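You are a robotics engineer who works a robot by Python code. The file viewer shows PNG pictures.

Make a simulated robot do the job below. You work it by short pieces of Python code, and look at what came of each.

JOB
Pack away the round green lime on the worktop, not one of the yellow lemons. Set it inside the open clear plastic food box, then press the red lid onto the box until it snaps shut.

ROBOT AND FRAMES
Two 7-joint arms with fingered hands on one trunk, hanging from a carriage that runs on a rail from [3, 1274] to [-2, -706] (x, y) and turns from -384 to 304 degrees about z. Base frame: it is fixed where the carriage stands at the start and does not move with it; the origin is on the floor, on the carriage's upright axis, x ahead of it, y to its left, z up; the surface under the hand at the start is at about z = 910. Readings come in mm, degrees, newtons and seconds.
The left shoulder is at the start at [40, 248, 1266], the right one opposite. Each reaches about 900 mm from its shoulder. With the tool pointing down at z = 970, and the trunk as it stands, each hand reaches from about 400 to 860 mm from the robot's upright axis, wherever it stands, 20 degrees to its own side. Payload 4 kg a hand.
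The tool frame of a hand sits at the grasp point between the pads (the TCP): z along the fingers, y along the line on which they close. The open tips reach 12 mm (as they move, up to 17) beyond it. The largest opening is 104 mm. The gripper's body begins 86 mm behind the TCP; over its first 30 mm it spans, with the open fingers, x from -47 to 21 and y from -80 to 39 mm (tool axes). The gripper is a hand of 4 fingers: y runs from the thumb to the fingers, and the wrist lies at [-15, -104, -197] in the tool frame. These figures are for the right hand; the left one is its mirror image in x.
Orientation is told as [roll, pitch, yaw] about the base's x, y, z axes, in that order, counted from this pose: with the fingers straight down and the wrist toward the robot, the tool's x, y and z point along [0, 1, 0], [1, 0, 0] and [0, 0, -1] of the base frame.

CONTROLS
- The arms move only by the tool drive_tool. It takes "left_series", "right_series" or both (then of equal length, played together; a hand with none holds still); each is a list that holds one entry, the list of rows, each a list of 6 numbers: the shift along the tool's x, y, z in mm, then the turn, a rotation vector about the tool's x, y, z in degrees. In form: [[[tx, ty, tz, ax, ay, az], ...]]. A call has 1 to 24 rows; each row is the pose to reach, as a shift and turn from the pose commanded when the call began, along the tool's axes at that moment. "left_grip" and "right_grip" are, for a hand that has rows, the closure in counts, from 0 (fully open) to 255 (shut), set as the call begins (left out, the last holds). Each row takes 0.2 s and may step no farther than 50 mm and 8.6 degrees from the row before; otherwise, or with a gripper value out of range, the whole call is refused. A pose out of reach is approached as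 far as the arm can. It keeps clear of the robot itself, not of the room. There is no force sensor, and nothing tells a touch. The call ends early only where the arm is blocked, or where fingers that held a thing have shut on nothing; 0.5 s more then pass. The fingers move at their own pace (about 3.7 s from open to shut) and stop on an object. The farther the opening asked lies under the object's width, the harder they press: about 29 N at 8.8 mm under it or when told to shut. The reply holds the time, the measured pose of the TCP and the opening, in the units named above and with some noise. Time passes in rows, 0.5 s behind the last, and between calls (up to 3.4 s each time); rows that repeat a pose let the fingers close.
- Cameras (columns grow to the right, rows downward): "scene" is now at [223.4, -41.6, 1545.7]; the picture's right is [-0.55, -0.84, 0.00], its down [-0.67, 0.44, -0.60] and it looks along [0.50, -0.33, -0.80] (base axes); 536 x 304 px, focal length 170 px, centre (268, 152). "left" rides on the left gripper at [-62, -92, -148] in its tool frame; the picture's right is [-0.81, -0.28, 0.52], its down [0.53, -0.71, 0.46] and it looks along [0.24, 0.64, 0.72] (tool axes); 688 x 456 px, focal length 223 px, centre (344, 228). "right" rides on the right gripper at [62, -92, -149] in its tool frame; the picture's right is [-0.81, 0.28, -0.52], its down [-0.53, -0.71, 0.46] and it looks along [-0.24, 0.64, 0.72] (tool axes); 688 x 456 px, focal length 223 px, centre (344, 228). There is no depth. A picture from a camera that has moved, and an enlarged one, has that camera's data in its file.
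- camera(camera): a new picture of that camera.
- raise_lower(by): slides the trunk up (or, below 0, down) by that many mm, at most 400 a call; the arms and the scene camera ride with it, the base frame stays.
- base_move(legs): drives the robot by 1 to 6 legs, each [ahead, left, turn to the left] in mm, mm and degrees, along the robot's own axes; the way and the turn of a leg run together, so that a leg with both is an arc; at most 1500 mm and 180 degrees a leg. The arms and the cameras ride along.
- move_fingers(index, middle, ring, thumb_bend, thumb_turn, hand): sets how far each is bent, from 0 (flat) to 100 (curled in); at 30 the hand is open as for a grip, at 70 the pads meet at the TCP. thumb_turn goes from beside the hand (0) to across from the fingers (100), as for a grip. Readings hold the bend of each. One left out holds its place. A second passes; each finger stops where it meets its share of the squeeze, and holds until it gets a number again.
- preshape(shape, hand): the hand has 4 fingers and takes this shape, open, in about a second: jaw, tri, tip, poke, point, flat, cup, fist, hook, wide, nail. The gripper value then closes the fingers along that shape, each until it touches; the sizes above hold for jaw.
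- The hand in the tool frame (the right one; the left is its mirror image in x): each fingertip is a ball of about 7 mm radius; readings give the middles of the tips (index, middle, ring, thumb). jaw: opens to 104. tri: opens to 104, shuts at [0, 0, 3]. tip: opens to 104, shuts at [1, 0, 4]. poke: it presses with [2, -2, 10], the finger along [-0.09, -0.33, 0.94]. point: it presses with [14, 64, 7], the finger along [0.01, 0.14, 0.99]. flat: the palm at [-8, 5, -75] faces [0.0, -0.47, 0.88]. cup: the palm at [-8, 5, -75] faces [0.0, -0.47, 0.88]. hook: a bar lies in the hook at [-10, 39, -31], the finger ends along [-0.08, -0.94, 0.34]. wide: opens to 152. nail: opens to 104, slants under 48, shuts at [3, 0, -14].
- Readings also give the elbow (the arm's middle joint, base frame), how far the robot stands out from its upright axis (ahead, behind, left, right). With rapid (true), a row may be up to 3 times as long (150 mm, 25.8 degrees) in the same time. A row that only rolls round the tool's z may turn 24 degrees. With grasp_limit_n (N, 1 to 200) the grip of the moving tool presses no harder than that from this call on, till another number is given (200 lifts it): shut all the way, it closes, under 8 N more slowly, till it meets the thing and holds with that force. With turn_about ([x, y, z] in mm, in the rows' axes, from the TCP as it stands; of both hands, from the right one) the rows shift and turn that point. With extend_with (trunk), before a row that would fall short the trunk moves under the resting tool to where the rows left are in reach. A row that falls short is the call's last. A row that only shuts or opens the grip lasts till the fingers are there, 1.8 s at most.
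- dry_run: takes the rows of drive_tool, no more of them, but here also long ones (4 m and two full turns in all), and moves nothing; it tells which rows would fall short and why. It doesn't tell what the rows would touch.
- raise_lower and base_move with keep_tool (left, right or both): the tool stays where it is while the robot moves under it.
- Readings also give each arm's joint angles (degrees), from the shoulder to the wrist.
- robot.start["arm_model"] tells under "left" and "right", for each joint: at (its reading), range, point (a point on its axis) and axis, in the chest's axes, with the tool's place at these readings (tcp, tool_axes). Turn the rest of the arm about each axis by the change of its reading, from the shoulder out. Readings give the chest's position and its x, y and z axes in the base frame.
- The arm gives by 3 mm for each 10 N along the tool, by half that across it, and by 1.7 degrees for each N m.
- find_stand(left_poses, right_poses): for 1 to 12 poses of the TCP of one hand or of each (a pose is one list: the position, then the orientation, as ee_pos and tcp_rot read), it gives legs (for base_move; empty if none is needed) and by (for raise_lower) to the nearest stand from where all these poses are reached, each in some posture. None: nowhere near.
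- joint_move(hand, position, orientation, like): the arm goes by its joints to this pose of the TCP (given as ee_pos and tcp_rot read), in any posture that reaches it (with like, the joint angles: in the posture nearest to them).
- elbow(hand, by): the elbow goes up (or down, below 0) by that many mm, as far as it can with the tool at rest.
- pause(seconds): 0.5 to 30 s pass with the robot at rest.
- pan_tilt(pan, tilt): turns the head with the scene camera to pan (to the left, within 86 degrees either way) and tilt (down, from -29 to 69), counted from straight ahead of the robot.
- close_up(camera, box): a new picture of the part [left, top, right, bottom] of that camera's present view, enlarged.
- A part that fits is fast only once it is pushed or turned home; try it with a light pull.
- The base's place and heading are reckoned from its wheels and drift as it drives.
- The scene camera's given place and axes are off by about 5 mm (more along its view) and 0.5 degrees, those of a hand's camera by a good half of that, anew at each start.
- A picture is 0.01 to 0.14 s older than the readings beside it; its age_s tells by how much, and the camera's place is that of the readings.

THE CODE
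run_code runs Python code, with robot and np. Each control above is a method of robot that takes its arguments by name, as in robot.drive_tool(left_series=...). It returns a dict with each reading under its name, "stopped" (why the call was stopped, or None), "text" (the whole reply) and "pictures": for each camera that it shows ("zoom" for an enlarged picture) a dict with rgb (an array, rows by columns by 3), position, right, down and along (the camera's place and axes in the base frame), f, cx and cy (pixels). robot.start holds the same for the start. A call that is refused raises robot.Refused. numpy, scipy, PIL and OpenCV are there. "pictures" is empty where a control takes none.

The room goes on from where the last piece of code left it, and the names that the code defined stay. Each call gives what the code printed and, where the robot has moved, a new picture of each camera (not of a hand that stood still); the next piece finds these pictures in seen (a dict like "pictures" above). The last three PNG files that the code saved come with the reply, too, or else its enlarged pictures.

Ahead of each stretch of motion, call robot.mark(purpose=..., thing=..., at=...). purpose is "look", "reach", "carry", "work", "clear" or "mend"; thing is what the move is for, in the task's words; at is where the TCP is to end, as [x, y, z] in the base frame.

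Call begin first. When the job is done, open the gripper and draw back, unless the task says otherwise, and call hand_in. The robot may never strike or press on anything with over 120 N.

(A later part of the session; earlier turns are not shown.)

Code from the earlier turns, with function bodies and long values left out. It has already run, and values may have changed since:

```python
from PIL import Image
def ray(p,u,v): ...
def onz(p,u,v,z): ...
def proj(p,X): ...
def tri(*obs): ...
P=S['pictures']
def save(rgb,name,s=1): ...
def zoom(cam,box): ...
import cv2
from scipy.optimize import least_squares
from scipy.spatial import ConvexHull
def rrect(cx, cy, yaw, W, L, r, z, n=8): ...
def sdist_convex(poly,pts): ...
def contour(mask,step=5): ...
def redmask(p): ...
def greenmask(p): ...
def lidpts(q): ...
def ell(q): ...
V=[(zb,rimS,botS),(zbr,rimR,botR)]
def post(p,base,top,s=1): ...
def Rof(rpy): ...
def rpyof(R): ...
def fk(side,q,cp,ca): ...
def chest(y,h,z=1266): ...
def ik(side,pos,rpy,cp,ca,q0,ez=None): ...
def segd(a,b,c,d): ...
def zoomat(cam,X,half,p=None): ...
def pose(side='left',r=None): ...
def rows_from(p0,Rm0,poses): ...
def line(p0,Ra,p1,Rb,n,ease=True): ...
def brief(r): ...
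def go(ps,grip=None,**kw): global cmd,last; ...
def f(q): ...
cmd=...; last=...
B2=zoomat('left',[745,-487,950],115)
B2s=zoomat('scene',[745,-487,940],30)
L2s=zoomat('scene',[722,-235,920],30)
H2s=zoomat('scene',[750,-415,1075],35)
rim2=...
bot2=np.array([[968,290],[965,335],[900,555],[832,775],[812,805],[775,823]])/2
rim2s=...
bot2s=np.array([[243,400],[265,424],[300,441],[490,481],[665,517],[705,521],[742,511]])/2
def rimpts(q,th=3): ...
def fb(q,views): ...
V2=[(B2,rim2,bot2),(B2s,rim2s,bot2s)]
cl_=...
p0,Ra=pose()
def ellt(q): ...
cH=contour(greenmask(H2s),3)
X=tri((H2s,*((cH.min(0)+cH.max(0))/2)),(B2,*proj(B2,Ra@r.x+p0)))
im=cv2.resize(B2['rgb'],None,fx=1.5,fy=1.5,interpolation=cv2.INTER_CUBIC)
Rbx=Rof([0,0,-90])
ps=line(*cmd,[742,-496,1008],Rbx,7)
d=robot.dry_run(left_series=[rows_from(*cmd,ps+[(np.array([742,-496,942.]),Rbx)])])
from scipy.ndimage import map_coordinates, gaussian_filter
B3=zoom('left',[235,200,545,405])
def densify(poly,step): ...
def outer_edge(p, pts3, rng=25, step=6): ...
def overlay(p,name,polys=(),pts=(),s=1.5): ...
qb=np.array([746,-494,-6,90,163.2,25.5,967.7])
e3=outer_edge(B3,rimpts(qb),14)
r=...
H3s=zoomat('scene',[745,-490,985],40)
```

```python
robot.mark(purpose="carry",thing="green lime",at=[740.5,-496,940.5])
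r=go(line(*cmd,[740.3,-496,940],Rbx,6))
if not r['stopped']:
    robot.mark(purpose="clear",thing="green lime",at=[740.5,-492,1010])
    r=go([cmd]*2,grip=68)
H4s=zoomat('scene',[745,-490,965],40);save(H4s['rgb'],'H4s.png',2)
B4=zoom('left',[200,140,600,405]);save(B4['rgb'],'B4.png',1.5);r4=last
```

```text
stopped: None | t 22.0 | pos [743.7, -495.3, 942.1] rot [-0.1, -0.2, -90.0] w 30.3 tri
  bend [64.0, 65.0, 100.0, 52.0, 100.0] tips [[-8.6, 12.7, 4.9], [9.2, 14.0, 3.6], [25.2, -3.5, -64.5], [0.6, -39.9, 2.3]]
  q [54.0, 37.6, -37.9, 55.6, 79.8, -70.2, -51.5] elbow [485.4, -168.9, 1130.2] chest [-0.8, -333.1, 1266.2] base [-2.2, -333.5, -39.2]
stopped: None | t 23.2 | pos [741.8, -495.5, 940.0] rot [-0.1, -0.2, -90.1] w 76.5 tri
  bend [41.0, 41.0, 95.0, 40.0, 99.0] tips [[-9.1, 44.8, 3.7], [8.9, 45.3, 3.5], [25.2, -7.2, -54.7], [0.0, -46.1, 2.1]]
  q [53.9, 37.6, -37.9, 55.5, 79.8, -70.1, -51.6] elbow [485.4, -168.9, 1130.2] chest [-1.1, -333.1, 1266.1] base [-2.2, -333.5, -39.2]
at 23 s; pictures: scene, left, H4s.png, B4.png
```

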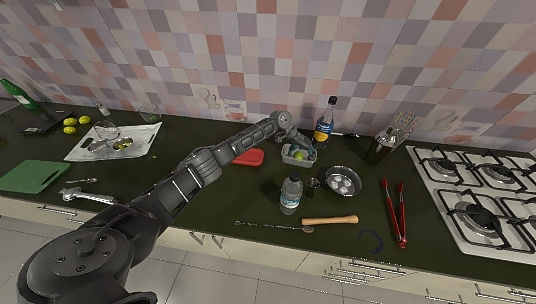

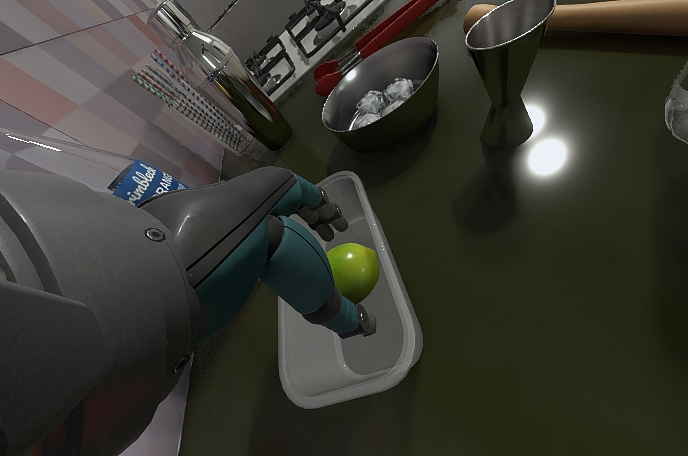

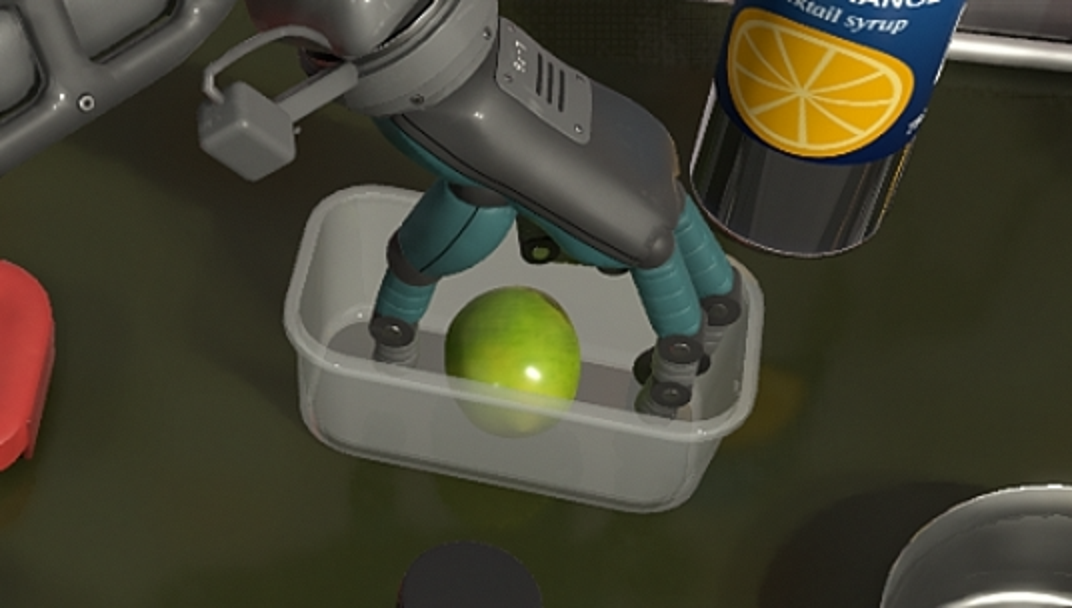

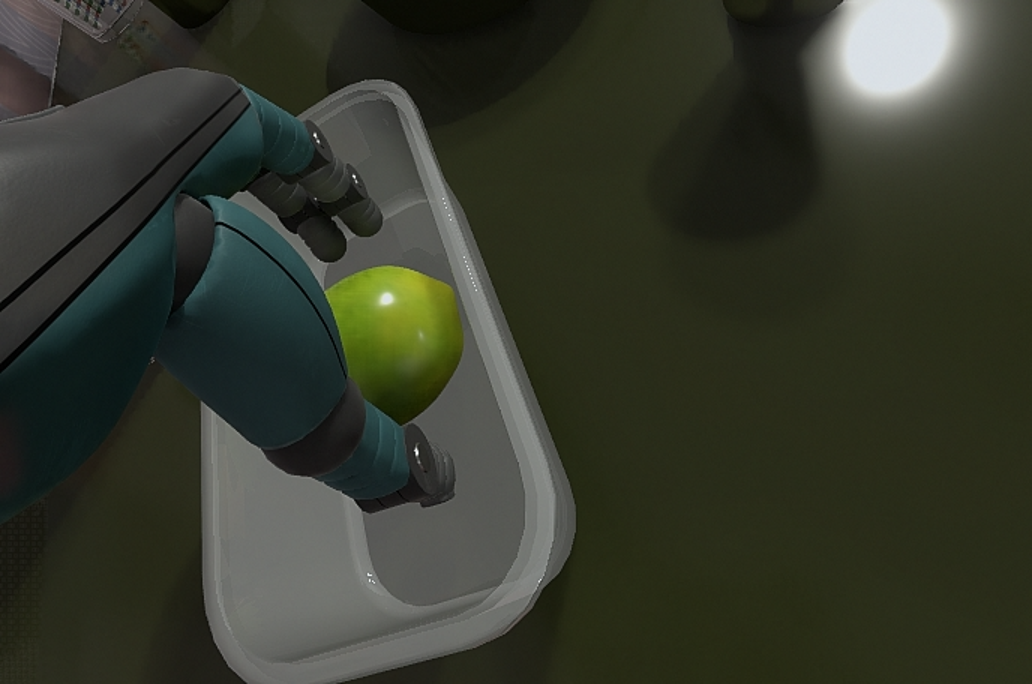

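```python
c=contour(redmask(L2s))
r=least_squares(lambda q:sdist_convex(proj(L2s,lidpts([*q[:6],914,q[6]])),c),[714,-230,0,85,150,20,932],loss='soft_l1');print('lid scene',r.x,np.std(r.fun))
from scipy.interpolate import PchipInterpolator
def path(keys,ts):
    # keys: [x,y,z,roll,pitch,yaw] at row numbers ts
    f=PchipInterpolator(ts,np.array(keys,float))
    return [(f(i)[:3],Rof(f(i)[3:])) for i in range(1,ts[-1]+1)]
ps=path([[*cmd[0],0,0,-90],[740.5,-493,1000,0,0,-90],[738,-470,1030,0,0,-78],[728,-310,1030,0,0,-18],[722,-246,990,0,0,0]],[0,3,5,13,17])
d=robot.dry_run(left_series=[rows_from(*cmd,ps)]);print(d['text'])
if 'every row is in reach' in d['text']:
    robot.mark(purpose="reach",thing="red lid",at=[722,-246,924])
    r=go(ps)
    last=robot.preshape(shape='wide',hand='left');brief(last)
```

```text
lid scene [ 723.3 -232.7   -0.3   97.6  171.4   31.2  929. ] 0.7560395479925403
every row is in reach
left fingertips at the last pose, as now bent (base frame): [[769.0, -254.0, 986.0], [769.0, -236.0, 986.0], [717.0, -220.0, 1045.0], [678.0, -245.0, 987.0]]
stopped: None | t 27.1 | pos [724.3, -246.9, 990.9] rot [-0.1, 0.2, -0.1] w 76.6 tri
  bend [41.0, 41.0, 95.0, 40.0, 99.0] tips [[-9.1, 44.8, 3.7], [8.9, 45.3, 3.5], [25.2, -7.2, -54.7], [0.0, -46.1, 2.1]]
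  q [23.8, 85.1, -33.2, 108.4, 48.3, -66.6, 69.8] elbow [422.2, 54.8, 1239.1] chest [-1.1, -333.1, 1266.5] base [-2.2, -333.5, -39.2]
stopped: None | t 28.0 | pos [724.3, -246.7, 990.9] rot [-0.1, 0.2, -0.2] w 149.1 wide
  bend [14.0, 17.0, 16.0, 0.0, 100.0] tips [[-5.9, 81.8, -14.7], [10.8, 80.9, -12.2], [26.4, 79.1, -14.9], [0.6, -83.3, -12.7]]
  q [23.8, 85.1, -33.2, 108.4, 48.4, -66.5, 69.7] elbow [421.6, 57.4, 1236.9] chest [-1.1, -333.2, 1266.5] base [-2.2, -333.5, -39.2]
at 28 s; pictures: scene, left
```

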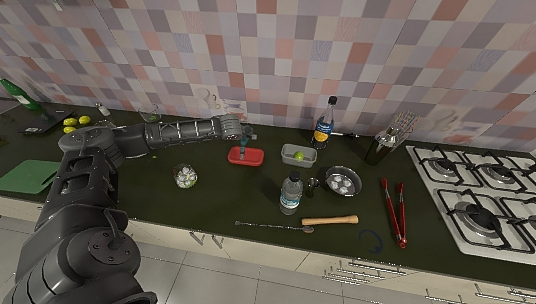

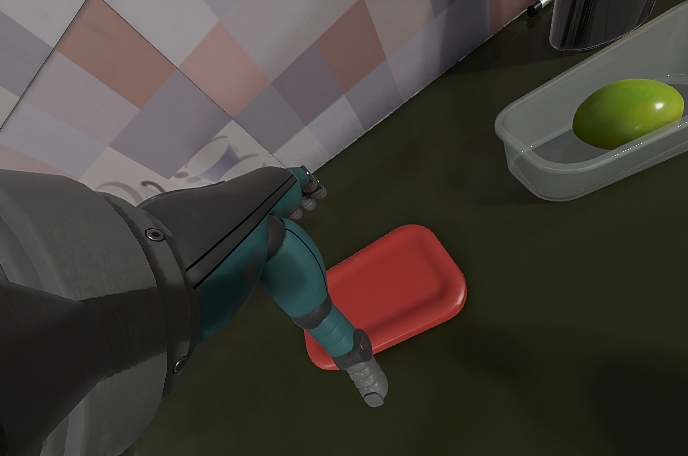

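```python
P5=dict(seen);r5=last
L5=zoom('left',[250,212,520,391])
def allcont(mask,step=4,minarea=300):
    cs,_=cv2.findContours(mask.astype(np.uint8),cv2.RETR_EXTERNAL,cv2.CHAIN_APPROX_NONE)
    return np.concatenate([c[:,0,:].astype(float)+0.5 for c in cs if cv2.contourArea(c)>minarea])[::step]
def lidedge(p):
    c=allcont(redmask(p),1);d=sdist_convex(c,c);H,W=p['rgb'].shape[:2]
    k=(d>-1.8)&(c[:,0]>2)&(c[:,1]>2)&(c[:,0]<W-2)&(c[:,1]<H-2)
    return c[k][::4]
c5=lidedge(L5)
r=least_squares(lambda q:sdist_convex(proj(L5,lidpts([*q[:6],914,q[6]])),c5),[722,-240,0,99,172,31,928],loss='soft_l1');print('lid hand',r.x,np.std(r.fun))
q=r.x
overlay(L5,'L5.png',[rrect(*q[:6],914),rrect(*q[:6],q[6])],c5,2)
B5s=zoomat('scene',[745,-487,940],30);save(B5s['rgb'],'B5s.png',2)
H5s=zoomat('scene',[722,-240,965],45)
p0,Ra=pose()
overlay(H5s,'H5s.png',[rrect(*q[:6],q[6])],[proj(H5s,Ra@np.array(t)+p0) for t in last['left_fingertips']],2)
B5=zoom('left',[380,0,688,204])
```

```text
lid hand [ 726.4 -237.5   -0.3  101.   175.3   30.7  927.7] 0.5492240637696405
at 28 s; pictures: L5.png, B5s.png, H5s.png
```

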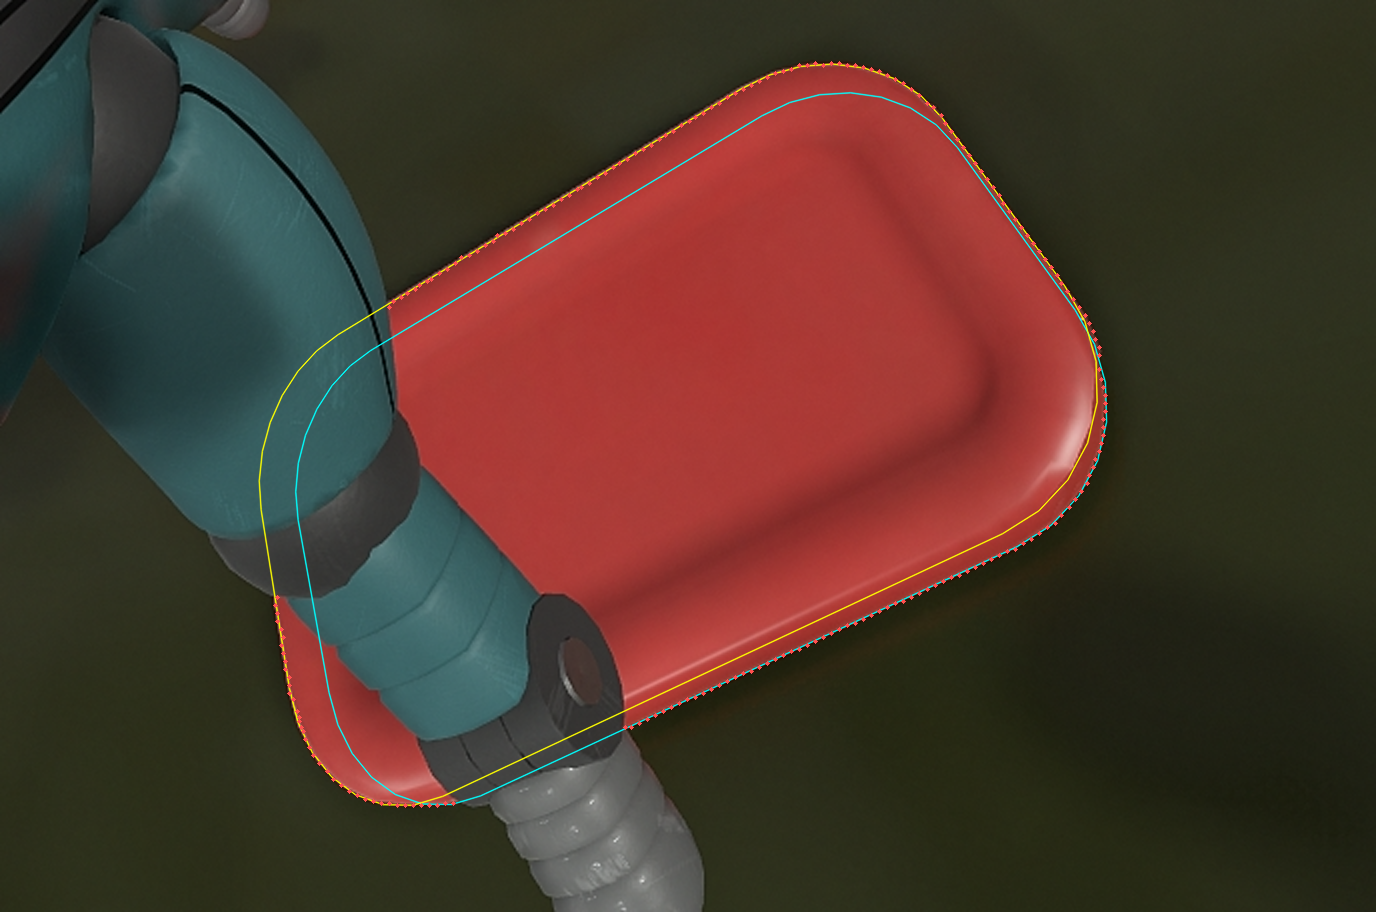

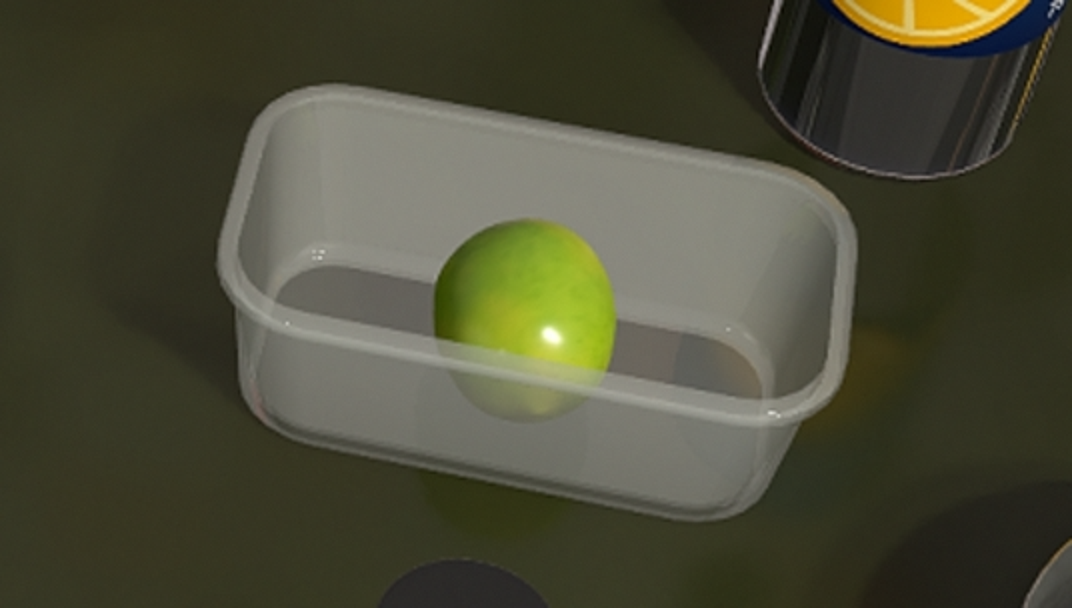

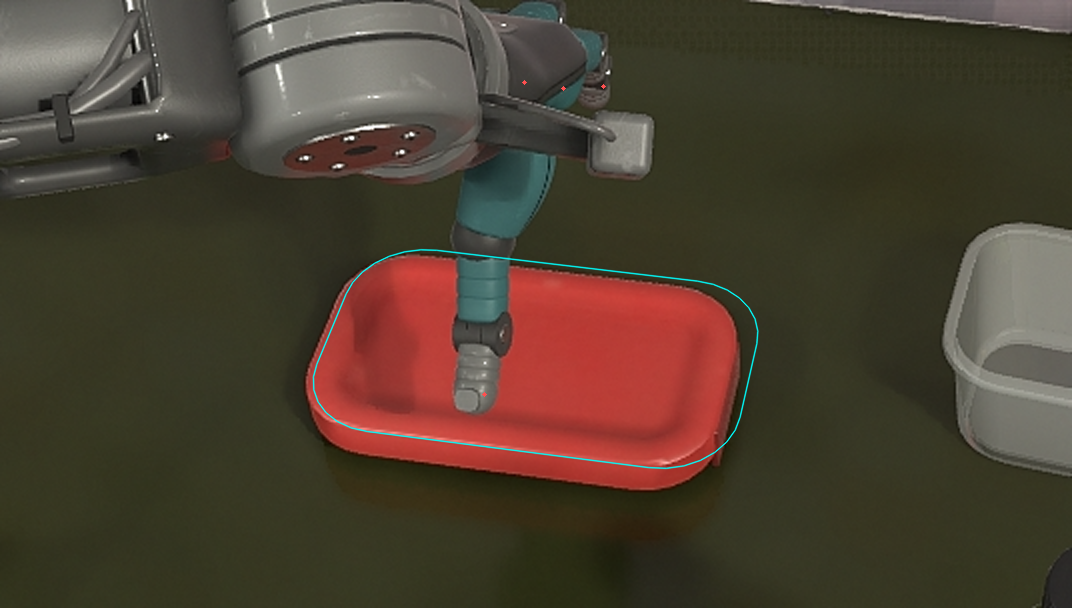

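```python
cmd=pose()
robot.mark(purpose="reach",thing="red lid",at=[723.5,-243.5,924.5])
Rl=Rof([0,0,-0.3])
r=go(line(*cmd,[723.5,-243.5,924.5],Rl,6),grip=64)
L6=zoom('left',[200,150,560,389]);r6=last
c6=lidedge(L6)
r=least_squares(lambda q:sdist_convex(proj(L6,lidpts([*q[:6],914,q[6]])),c6),[722,-240,0,99,172,31,928],loss='cauchy');print('lid hand',r.x,np.std(r.fun))
q=r.x;p0,Ra=pose()
tips=lambda: [pose()[1]@np.array(t)+pose()[0] for t in last['left_fingertips']]
print(np.array(tips()))
overlay(L6,'L6.png',[rrect(*q[:6],914),rrect(*q[:6],q[6])],[proj(L6,t) for t in tips()],2)
H6s=zoomat('scene',[722,-240,935],36)
overlay(H6s,'H6s.png',[],[proj(H6s,t) for t in tips()],2)
```

```text
stopped: None | t 29.6 | pos [723.1, -242.2, 925.4] rot [0.0, -0.2, -0.3] w 112.8 wide
  bend [28.0, 28.0, 27.0, 38.0, 97.0] tips [[-6.2, 64.0, 0.5], [11.2, 64.1, 0.8], [27.1, 64.0, -2.8], [1.0, -62.8, 0.3]]
  q [19.3, 81.7, -36.5, 105.4, 40.8, -60.8, 74.0] elbow [420.6, 49.9, 1213.9] chest [-1.1, -333.1, 1266.5] base [-2.2, -333.5, -39.2]
lid hand [ 729.1 -236.6   -0.1  102.1  176.2   31.2  928.4] 0.5079241106758868
[[ 787.1 -248.7  925.1]
 [ 787.3 -231.3  924.8]
 [ 787.2 -215.4  928.4]
 [ 660.3 -240.9  924.9]]
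at 30 s; pictures: scene, left, L6.png, H6s.png
```

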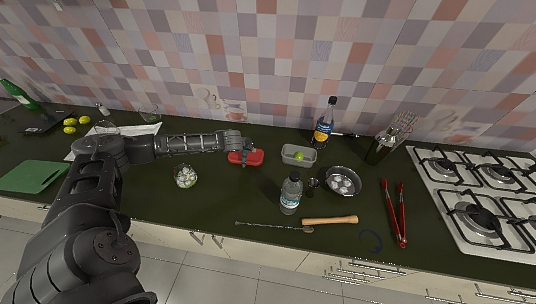

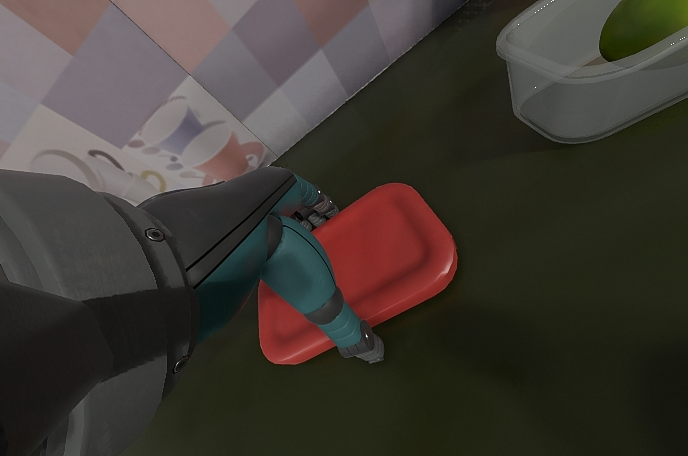

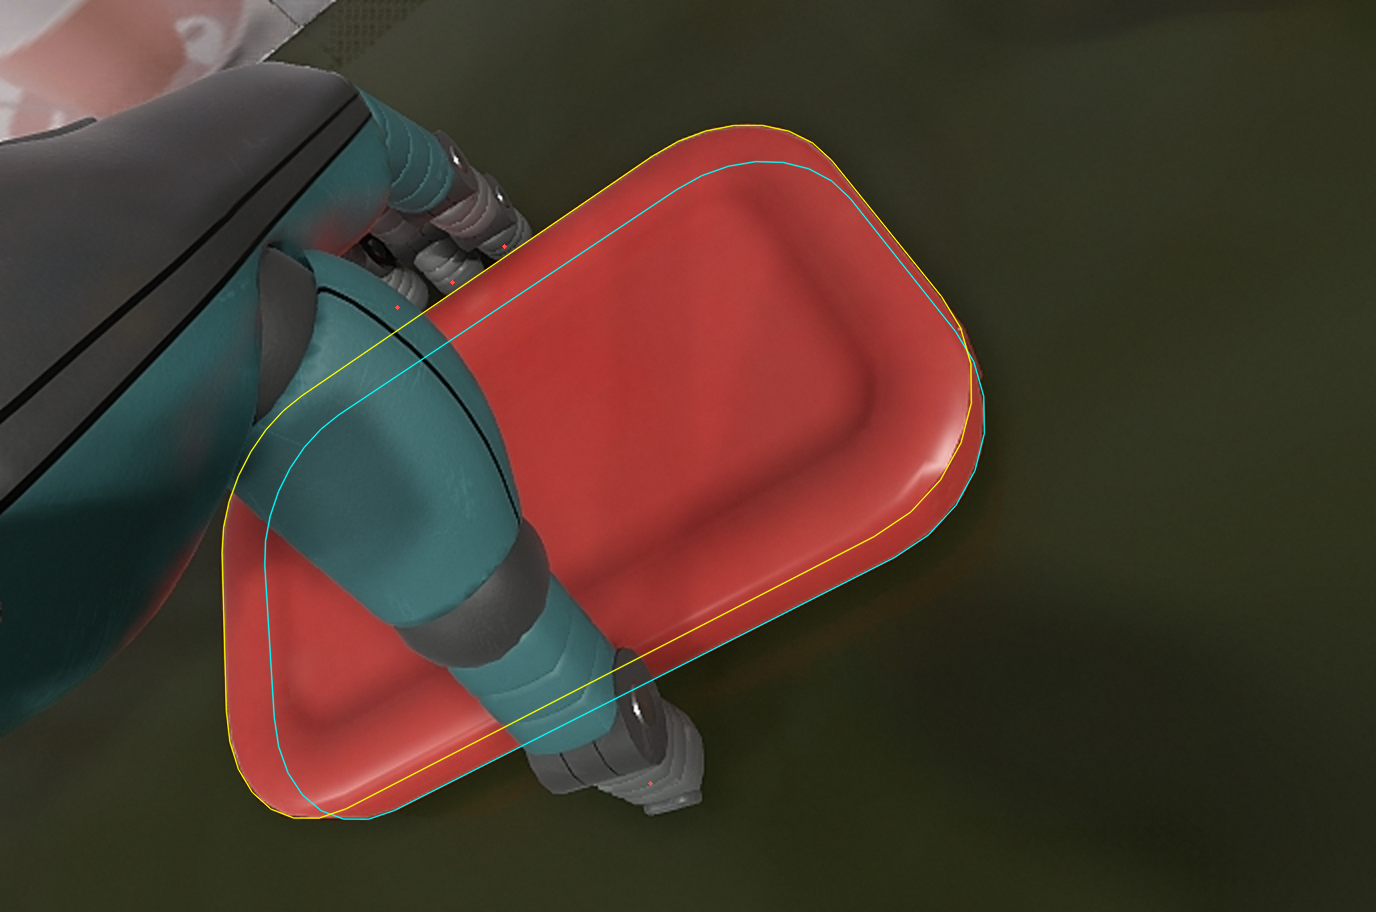

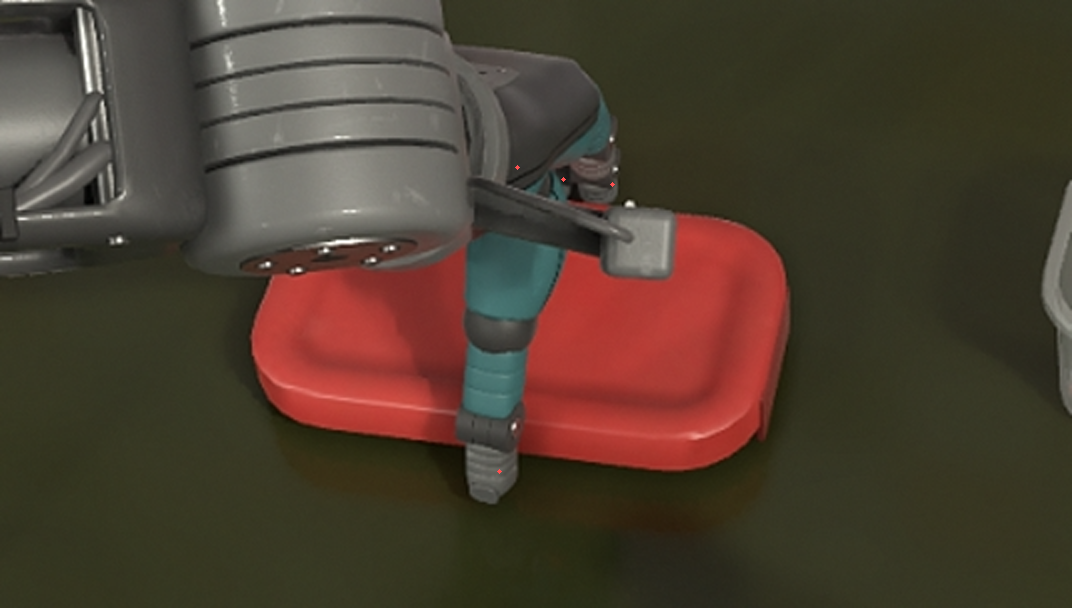

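```python
r=go([(cmd[0]+[0.8,0,0],cmd[1])]*3,grip=101,grasp_limit_n=20)
print(np.array(tips()))
L7=zoom('left',[200,150,560,389]);r7=last
c7=lidedge(L7)
r=least_squares(lambda q:sdist_convex(proj(L7,lidpts([*q[:6],919,q[6]])),c7),[722,-240,0,99,172,31,932],loss='cauchy');print('lid hand',r.x,np.std(r.fun))
q=r.x
overlay(L7,'L7.png',[],[proj(L7,t) for t in tips()],2)
H7s=zoomat('scene',[722,-240,935],36)
overlay(H7s,'H7s.png',[],[proj(H7s,t) for t in tips()],2)
```

```text
stopped: None | t 31.1 | pos [725.5, -242.1, 925.2] rot [-0.1, -0.3, -0.3] w 93.9 wide
  bend [30.0, 36.0, 35.0, 34.0, 97.0] tips [[-5.5, 58.2, 2.8], [11.8, 51.9, 4.2], [27.1, 52.9, 0.2], [0.4, -58.9, 0.8]]
  q [19.3, 81.7, -36.4, 105.2, 40.9, -60.6, 73.9] elbow [420.6, 49.9, 1213.9] chest [-0.7, -333.2, 1266.6] base [-2.2, -333.5, -39.2]
[[ 783.7 -247.9  922.7]
 [ 777.5 -230.6  921.3]
 [ 778.5 -215.3  925.2]
 [ 666.6 -241.4  924.1]]
lid hand [ 726.6 -237.7   -0.3   99.4  171.7   30.5  932.2] 0.5576904187558895
at 31 s; pictures: scene, left, L7.png, H7s.png
```

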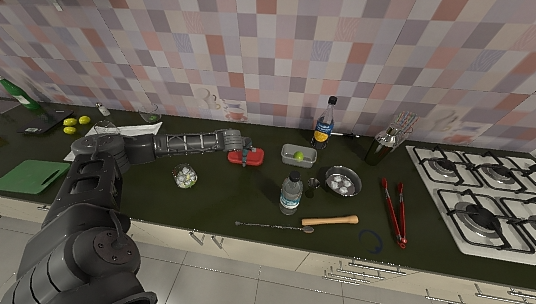

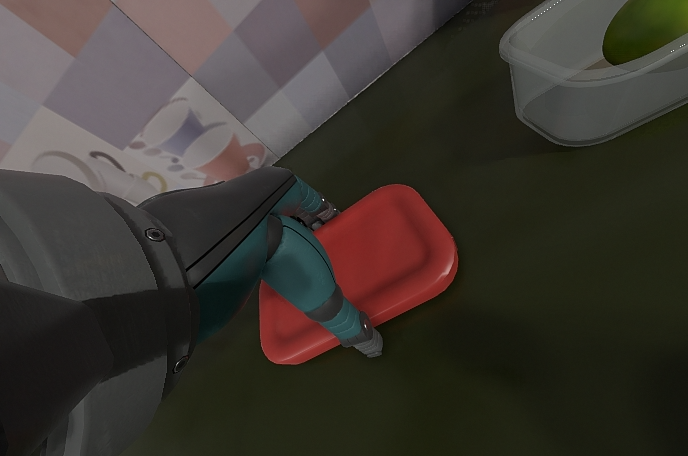

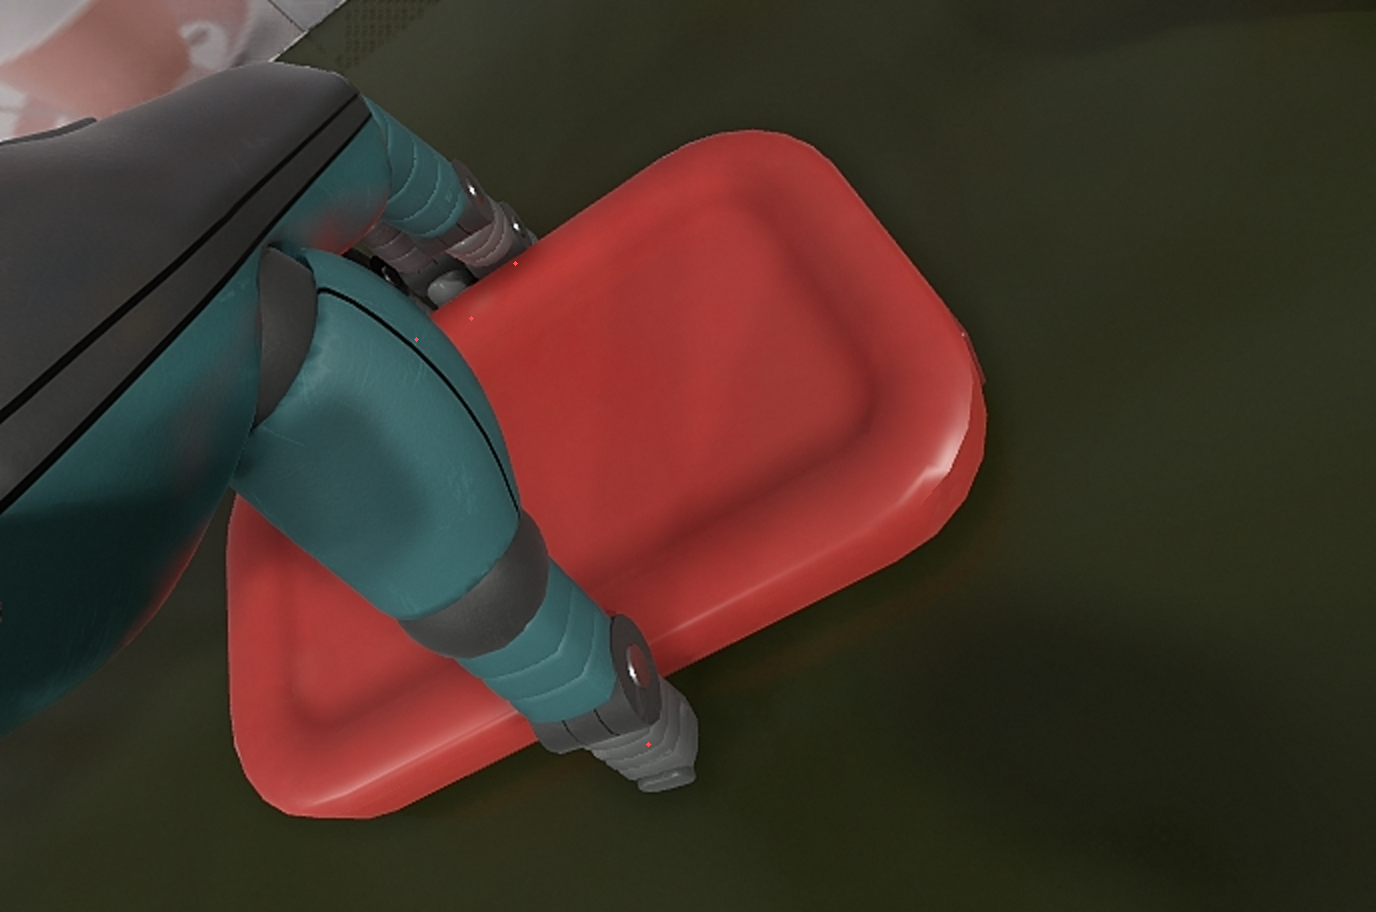

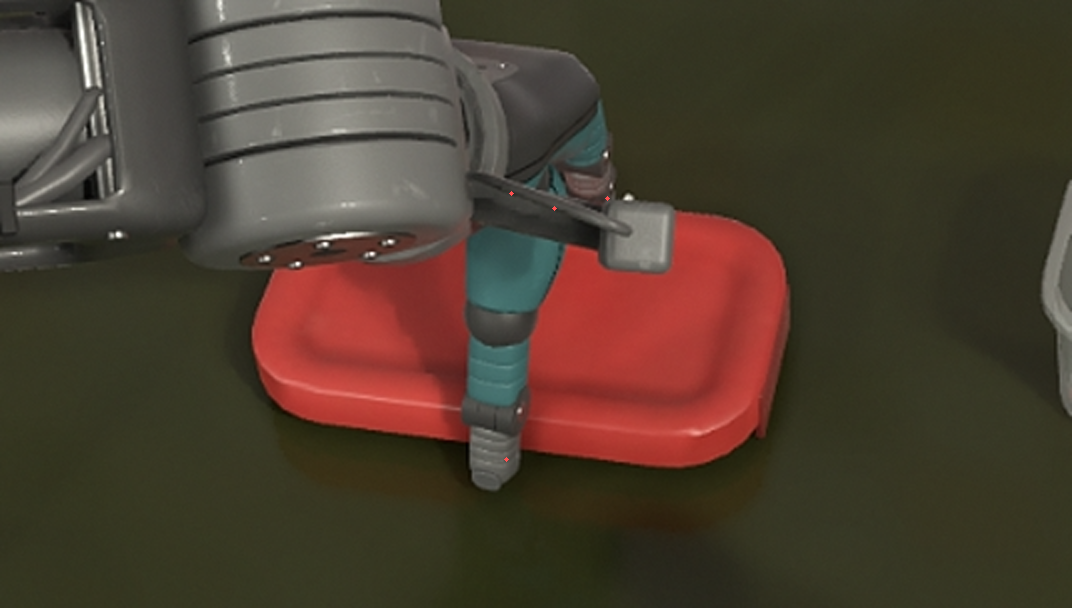

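```python
rr=robot.camera(camera='left');print(rr['text'],list(rr.keys()))
z=zoom('left',[275,175,389,250]);save(z['rgb'],'f1.png',1.5)
z=zoom('left',[305,295,419,370]);save(z['rgb'],'f2.png',1.5)
print(robot.dry_run(left_series=[[[0,0,0,0,0,0]]])['text'])
a_=H6s['rgb'].astype(int);b_=H7s['rgb'].astype(int)
save(np.clip(128+2*(b_-a_),0,255),'df.png',2)
```

```text
taken ['stopped', 'text', 'taken', 'pictures']
every row is in reach
left fingertips at the last pose, as now bent (base frame): [[782.0, -248.0, 921.0], [776.0, -231.0, 920.0], [777.0, -215.0, 924.0], [664.0, -242.0, 923.0]]
at 31 s; pictures: scene, f1.png, f2.png, df.png
```

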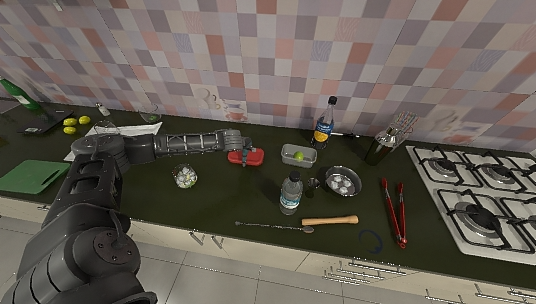

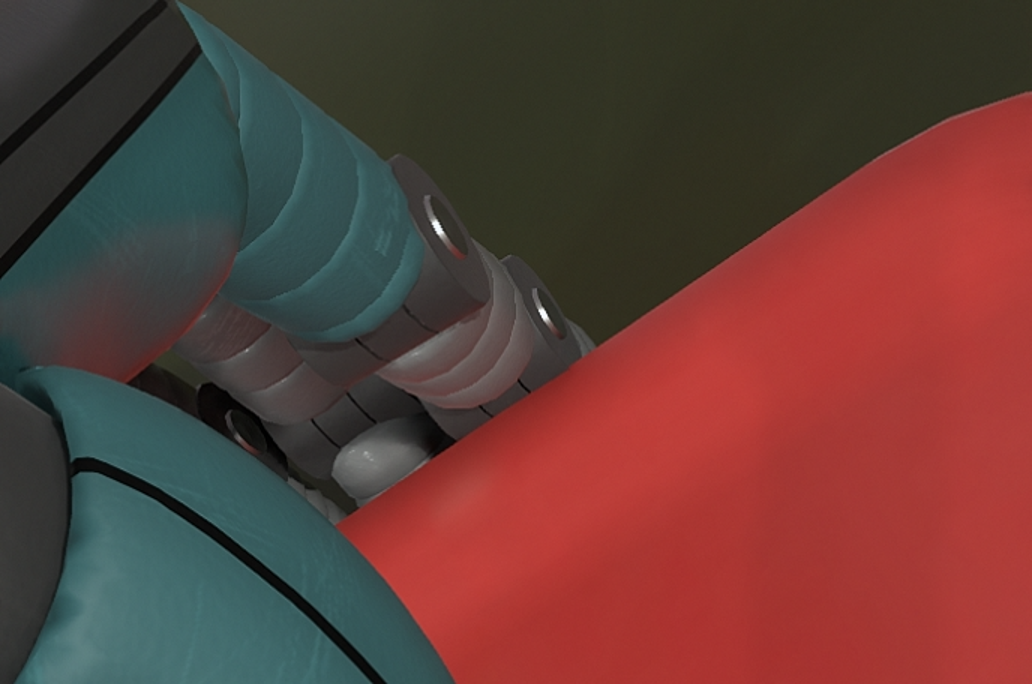

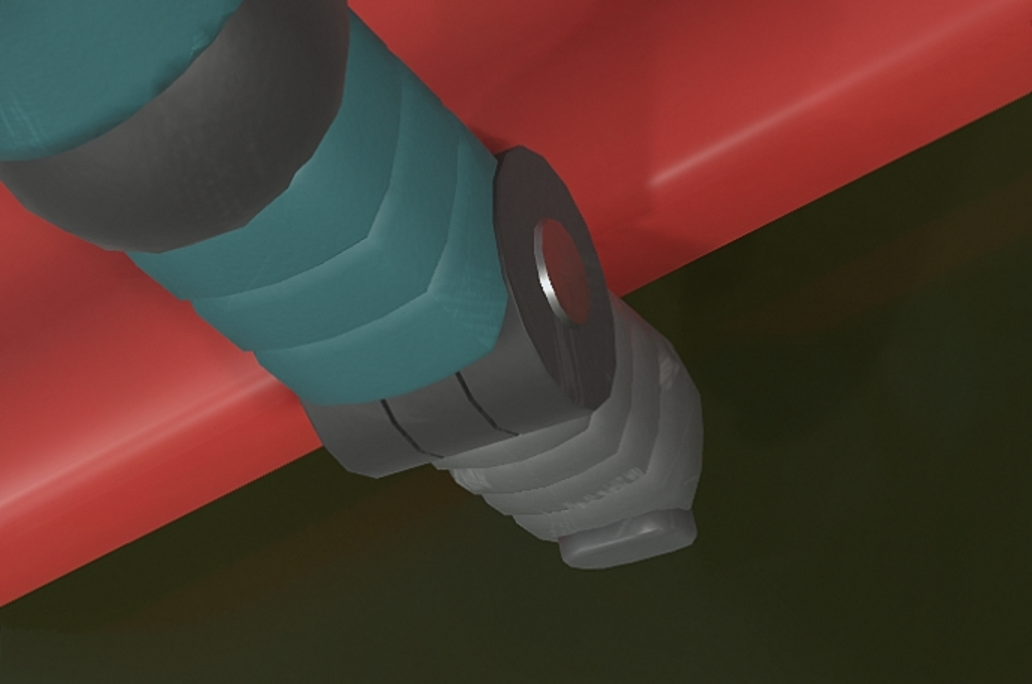

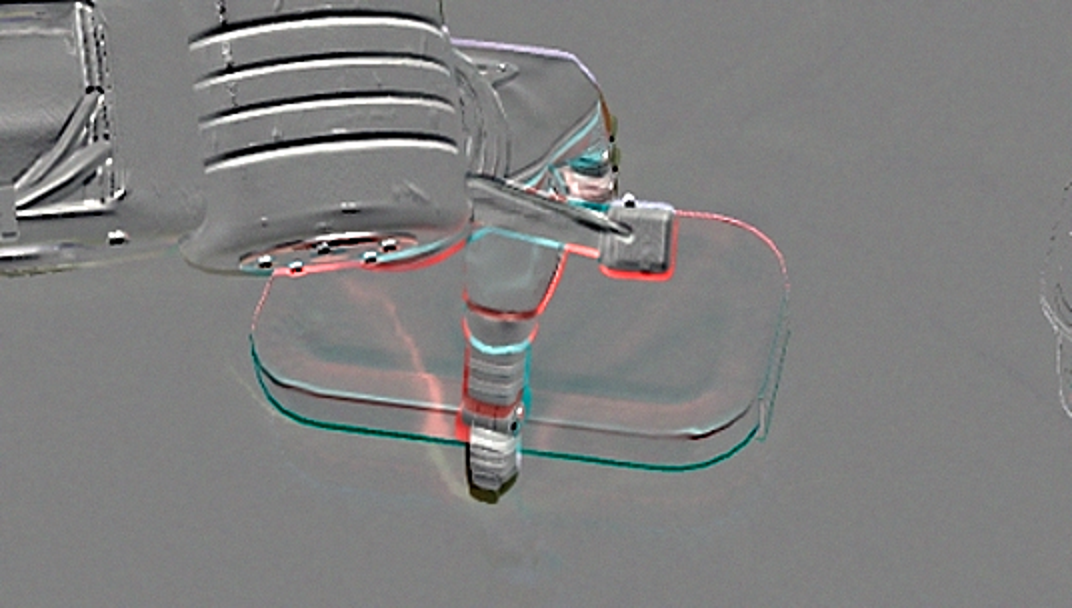

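```python
robot.mark(purpose="carry",thing="red lid",at=[743,-497,966])
ps=path([[*cmd[0],0,0,-0.3],[724.3,-243.5,945,0,0,-0.3],[727,-265,998,0,0,-1],[741,-415,1003,0,0,-6]],[0,2,5,11])
r=go(ps)
r8=last
L8=zoom('left',[200,70,680,388]);save(L8['rgb'],'L8.png',2)
H8s=zoomat('scene',[740,-440,985],50);save(H8s['rgb'],'H8s.png',2)
```

```text
stopped: stopped in row 7 (left hand): the held thing left the tool; the commanded pose is now the measured one | t 32.8 | pos [729.5, -291.4, 999.6] rot [0.0, -0.2, -1.5] w 93.3 wide
  bend [36.0, 35.0, 35.0, 35.0, 98.0] tips [[-5.4, 47.2, 6.2], [10.9, 52.9, 3.3], [27.9, 53.1, -0.3], [-0.3, -51.7, 3.0]]
  q [29.6, 74.7, -32.1, 106.1, 43.4, -75.0, 65.3] elbow [439.1, 23.9, 1193.0] chest [-1.1, -333.6, 1266.6] base [-2.2, -333.5, -39.2]
at 33 s; pictures: scene, left, L8.png, H8s.png
```

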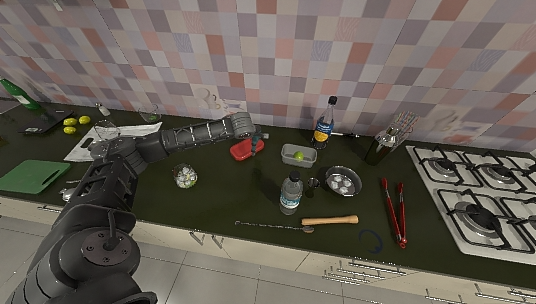

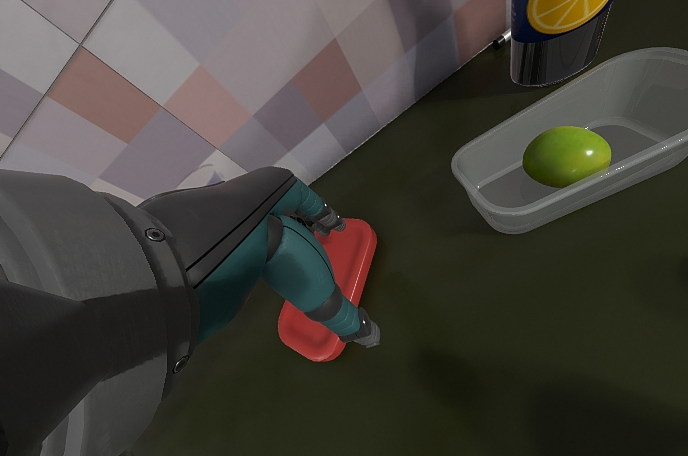

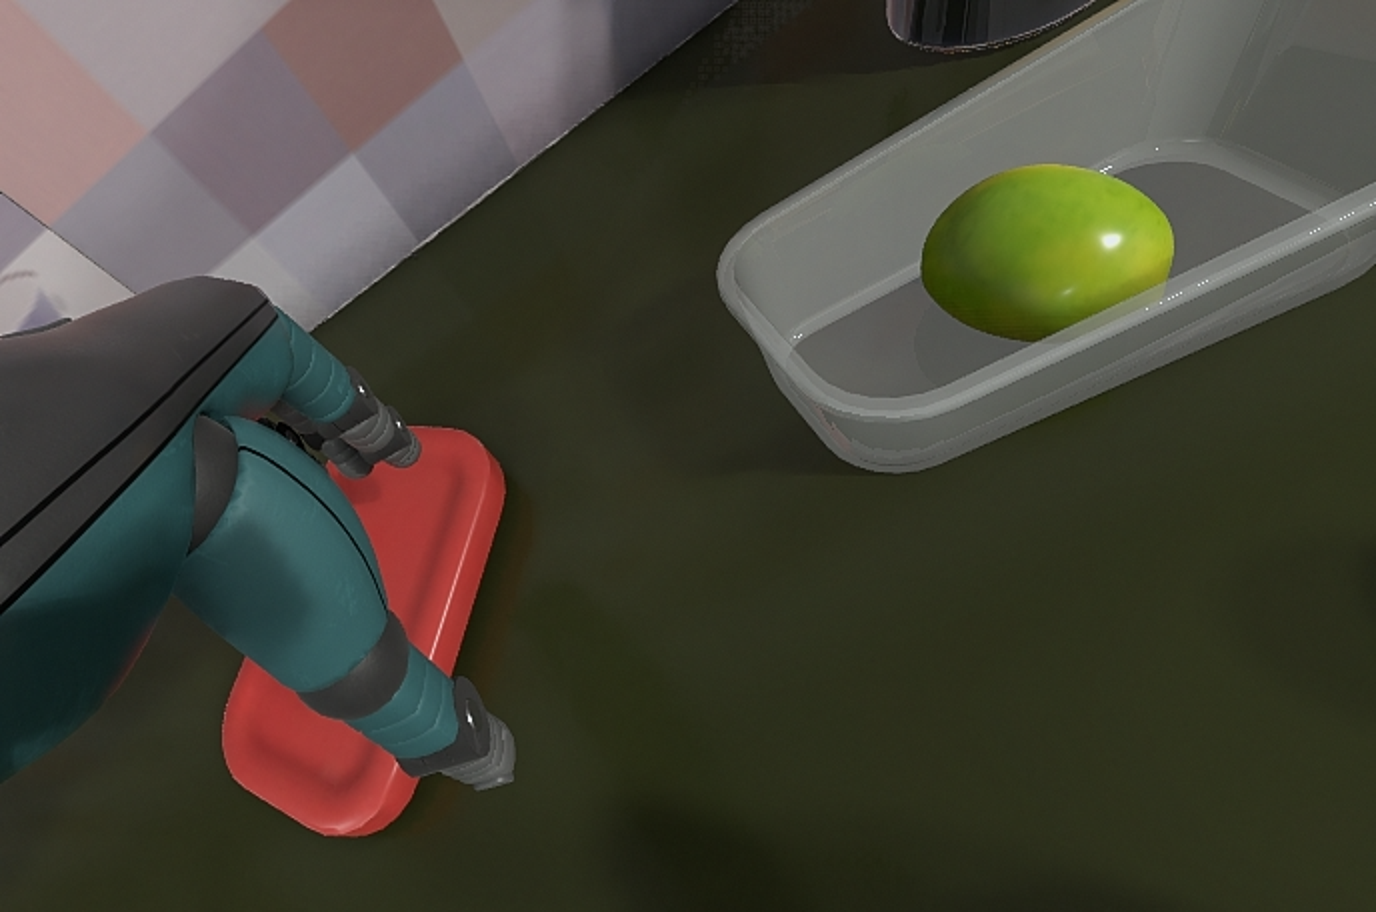

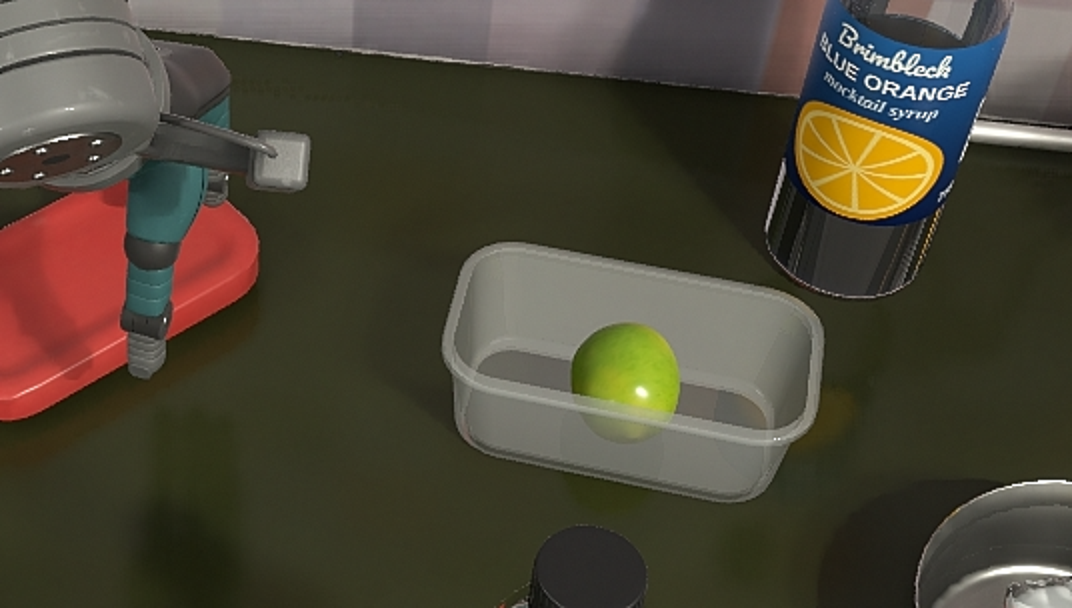

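```python
z=zoom('left',[275,175,389,250]);z2=zoom('left',[305,295,419,370])
A=Image.open('f1.png').resize((688,456));B=Image.fromarray(z['rgb']);C=Image.open('f2.png').resize((688,456));D=Image.fromarray(z2['rgb'])
E=Image.fromarray(P['left']['rgb']).crop((275,175,389,250)).resize((688,456),Image.BICUBIC)
F=Image.fromarray(P['left']['rgb']).crop((305,295,419,370)).resize((688,456),Image.BICUBIC)
im=Image.new('RGB',(688*3,912))
for i,x in enumerate((E,A,B,F,C,D)): im.paste(x,(688*(i%3),456*(i//3)))
im=Image.fromarray((255*(np.array(im)/255.)**0.6).astype(np.uint8));im.save('cmp.png')
L9=zoom('left',[210,205,452,366]);c9=lidedge(L9)
for z0 in (914,917,919):
    r=least_squares(lambda q:sdist_convex(proj(L9,lidpts([*q[:6],z0,q[6]])),c9),[740,-235,35,99,172,31,932],loss='cauchy');print('lid hand',z0,r.x,np.median(abs(r.fun)))
H9s=zoomat('scene',[740,-245,935],42);c=lidedge(H9s)
r=least_squares(lambda q:sdist_convex(proj(H9s,lidpts([*q[:3],97.6,171.4,31.2,914,929])),c),[740,-235,35],loss='cauchy');print('lid scene',r.x,np.median(abs(r.fun)))
overlay(H9s,'H9s.png',[rrect(*r.x,97.6,171.4,31.2,929)],[proj(H9s,t) for t in tips()],2)
print(r8['text'])
```

```text
lid hand 914 [ 768.  -240.1   46.8   67.   148.6   66.   959.1] 0.5985307470733243
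lid hand 917 [ 789.1 -224.4   47.3  106.6  181.8   32.6  903.8] 0.2722134984632021
lid hand 919 [ 787.7 -225.5   47.3  105.7  180.3   32.3  905.9] 0.2722130141294201
lid scene [ 778.1 -225.1   47.1] 0.37347993669931157
clock: 32.8
left_ee_pos: [729.5, -291.4, 999.6]
left_tcp_rot: [0.0, -0.2, -1.5]
left_grip_width: 93.3
left_shape: wide
left_bend: [36.0, 35.0, 35.0, 35.0, 98.0]
left_fingertips: [[-5.4, 47.2, 6.2], [10.9, 52.9, 3.3], [27.9, 53.1, -0.3], [-0.3, -51.7, 3.0]]
left_joint angles: [29.6, 74.7, -32.1, 106.1, 43.4, -75.0, 65.3]
left_elbow: [439.1, 23.9, 1193.0]
right_ee_pos: [84.2, -915.4, 1259.0]
right_tcp_rot: [-0.1, 0.0, -39.2]
right_grip_width: 103.9
right_shape: jaw
right_bend: [30.0, 30.0, 30.0, 30.0, 97.0]
right_fingertips: [[5.9, 57.9, 2.5], [-11.0, 58.7, 4.2], [-27.4, 58.6, 0.3], [0.9, -59.4, 1.8]]
right_joint angles: [37.0, 87.8, -2.7, 121.9, 86.7, -88.9, 31.9]
right_elbow: [-304.1, -824.6, 1275.7]
left joints allow a turn about the tool's z of: [200.0, -130.0]
trunk travel left (down, up): [-389.0, 374.0]
robot x, y, heading: [-2.2, -333.5, -39.2]
stands out: [597.0, 94.0, 630.0, 642.0]
chest position: [-1.1, -333.6, 1266.6]
chest axes: [[0.775, -0.6319, 0.0003], [0.6319, 0.775, -0.0003], [0.0, 0.0004, 1.0]]
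head pan, tilt: [48.1, 48.0]
stopped in row 7 (left hand): the held thing left the tool; the commanded pose is now the measured one
at 33 s; pictures: H9s.png
```

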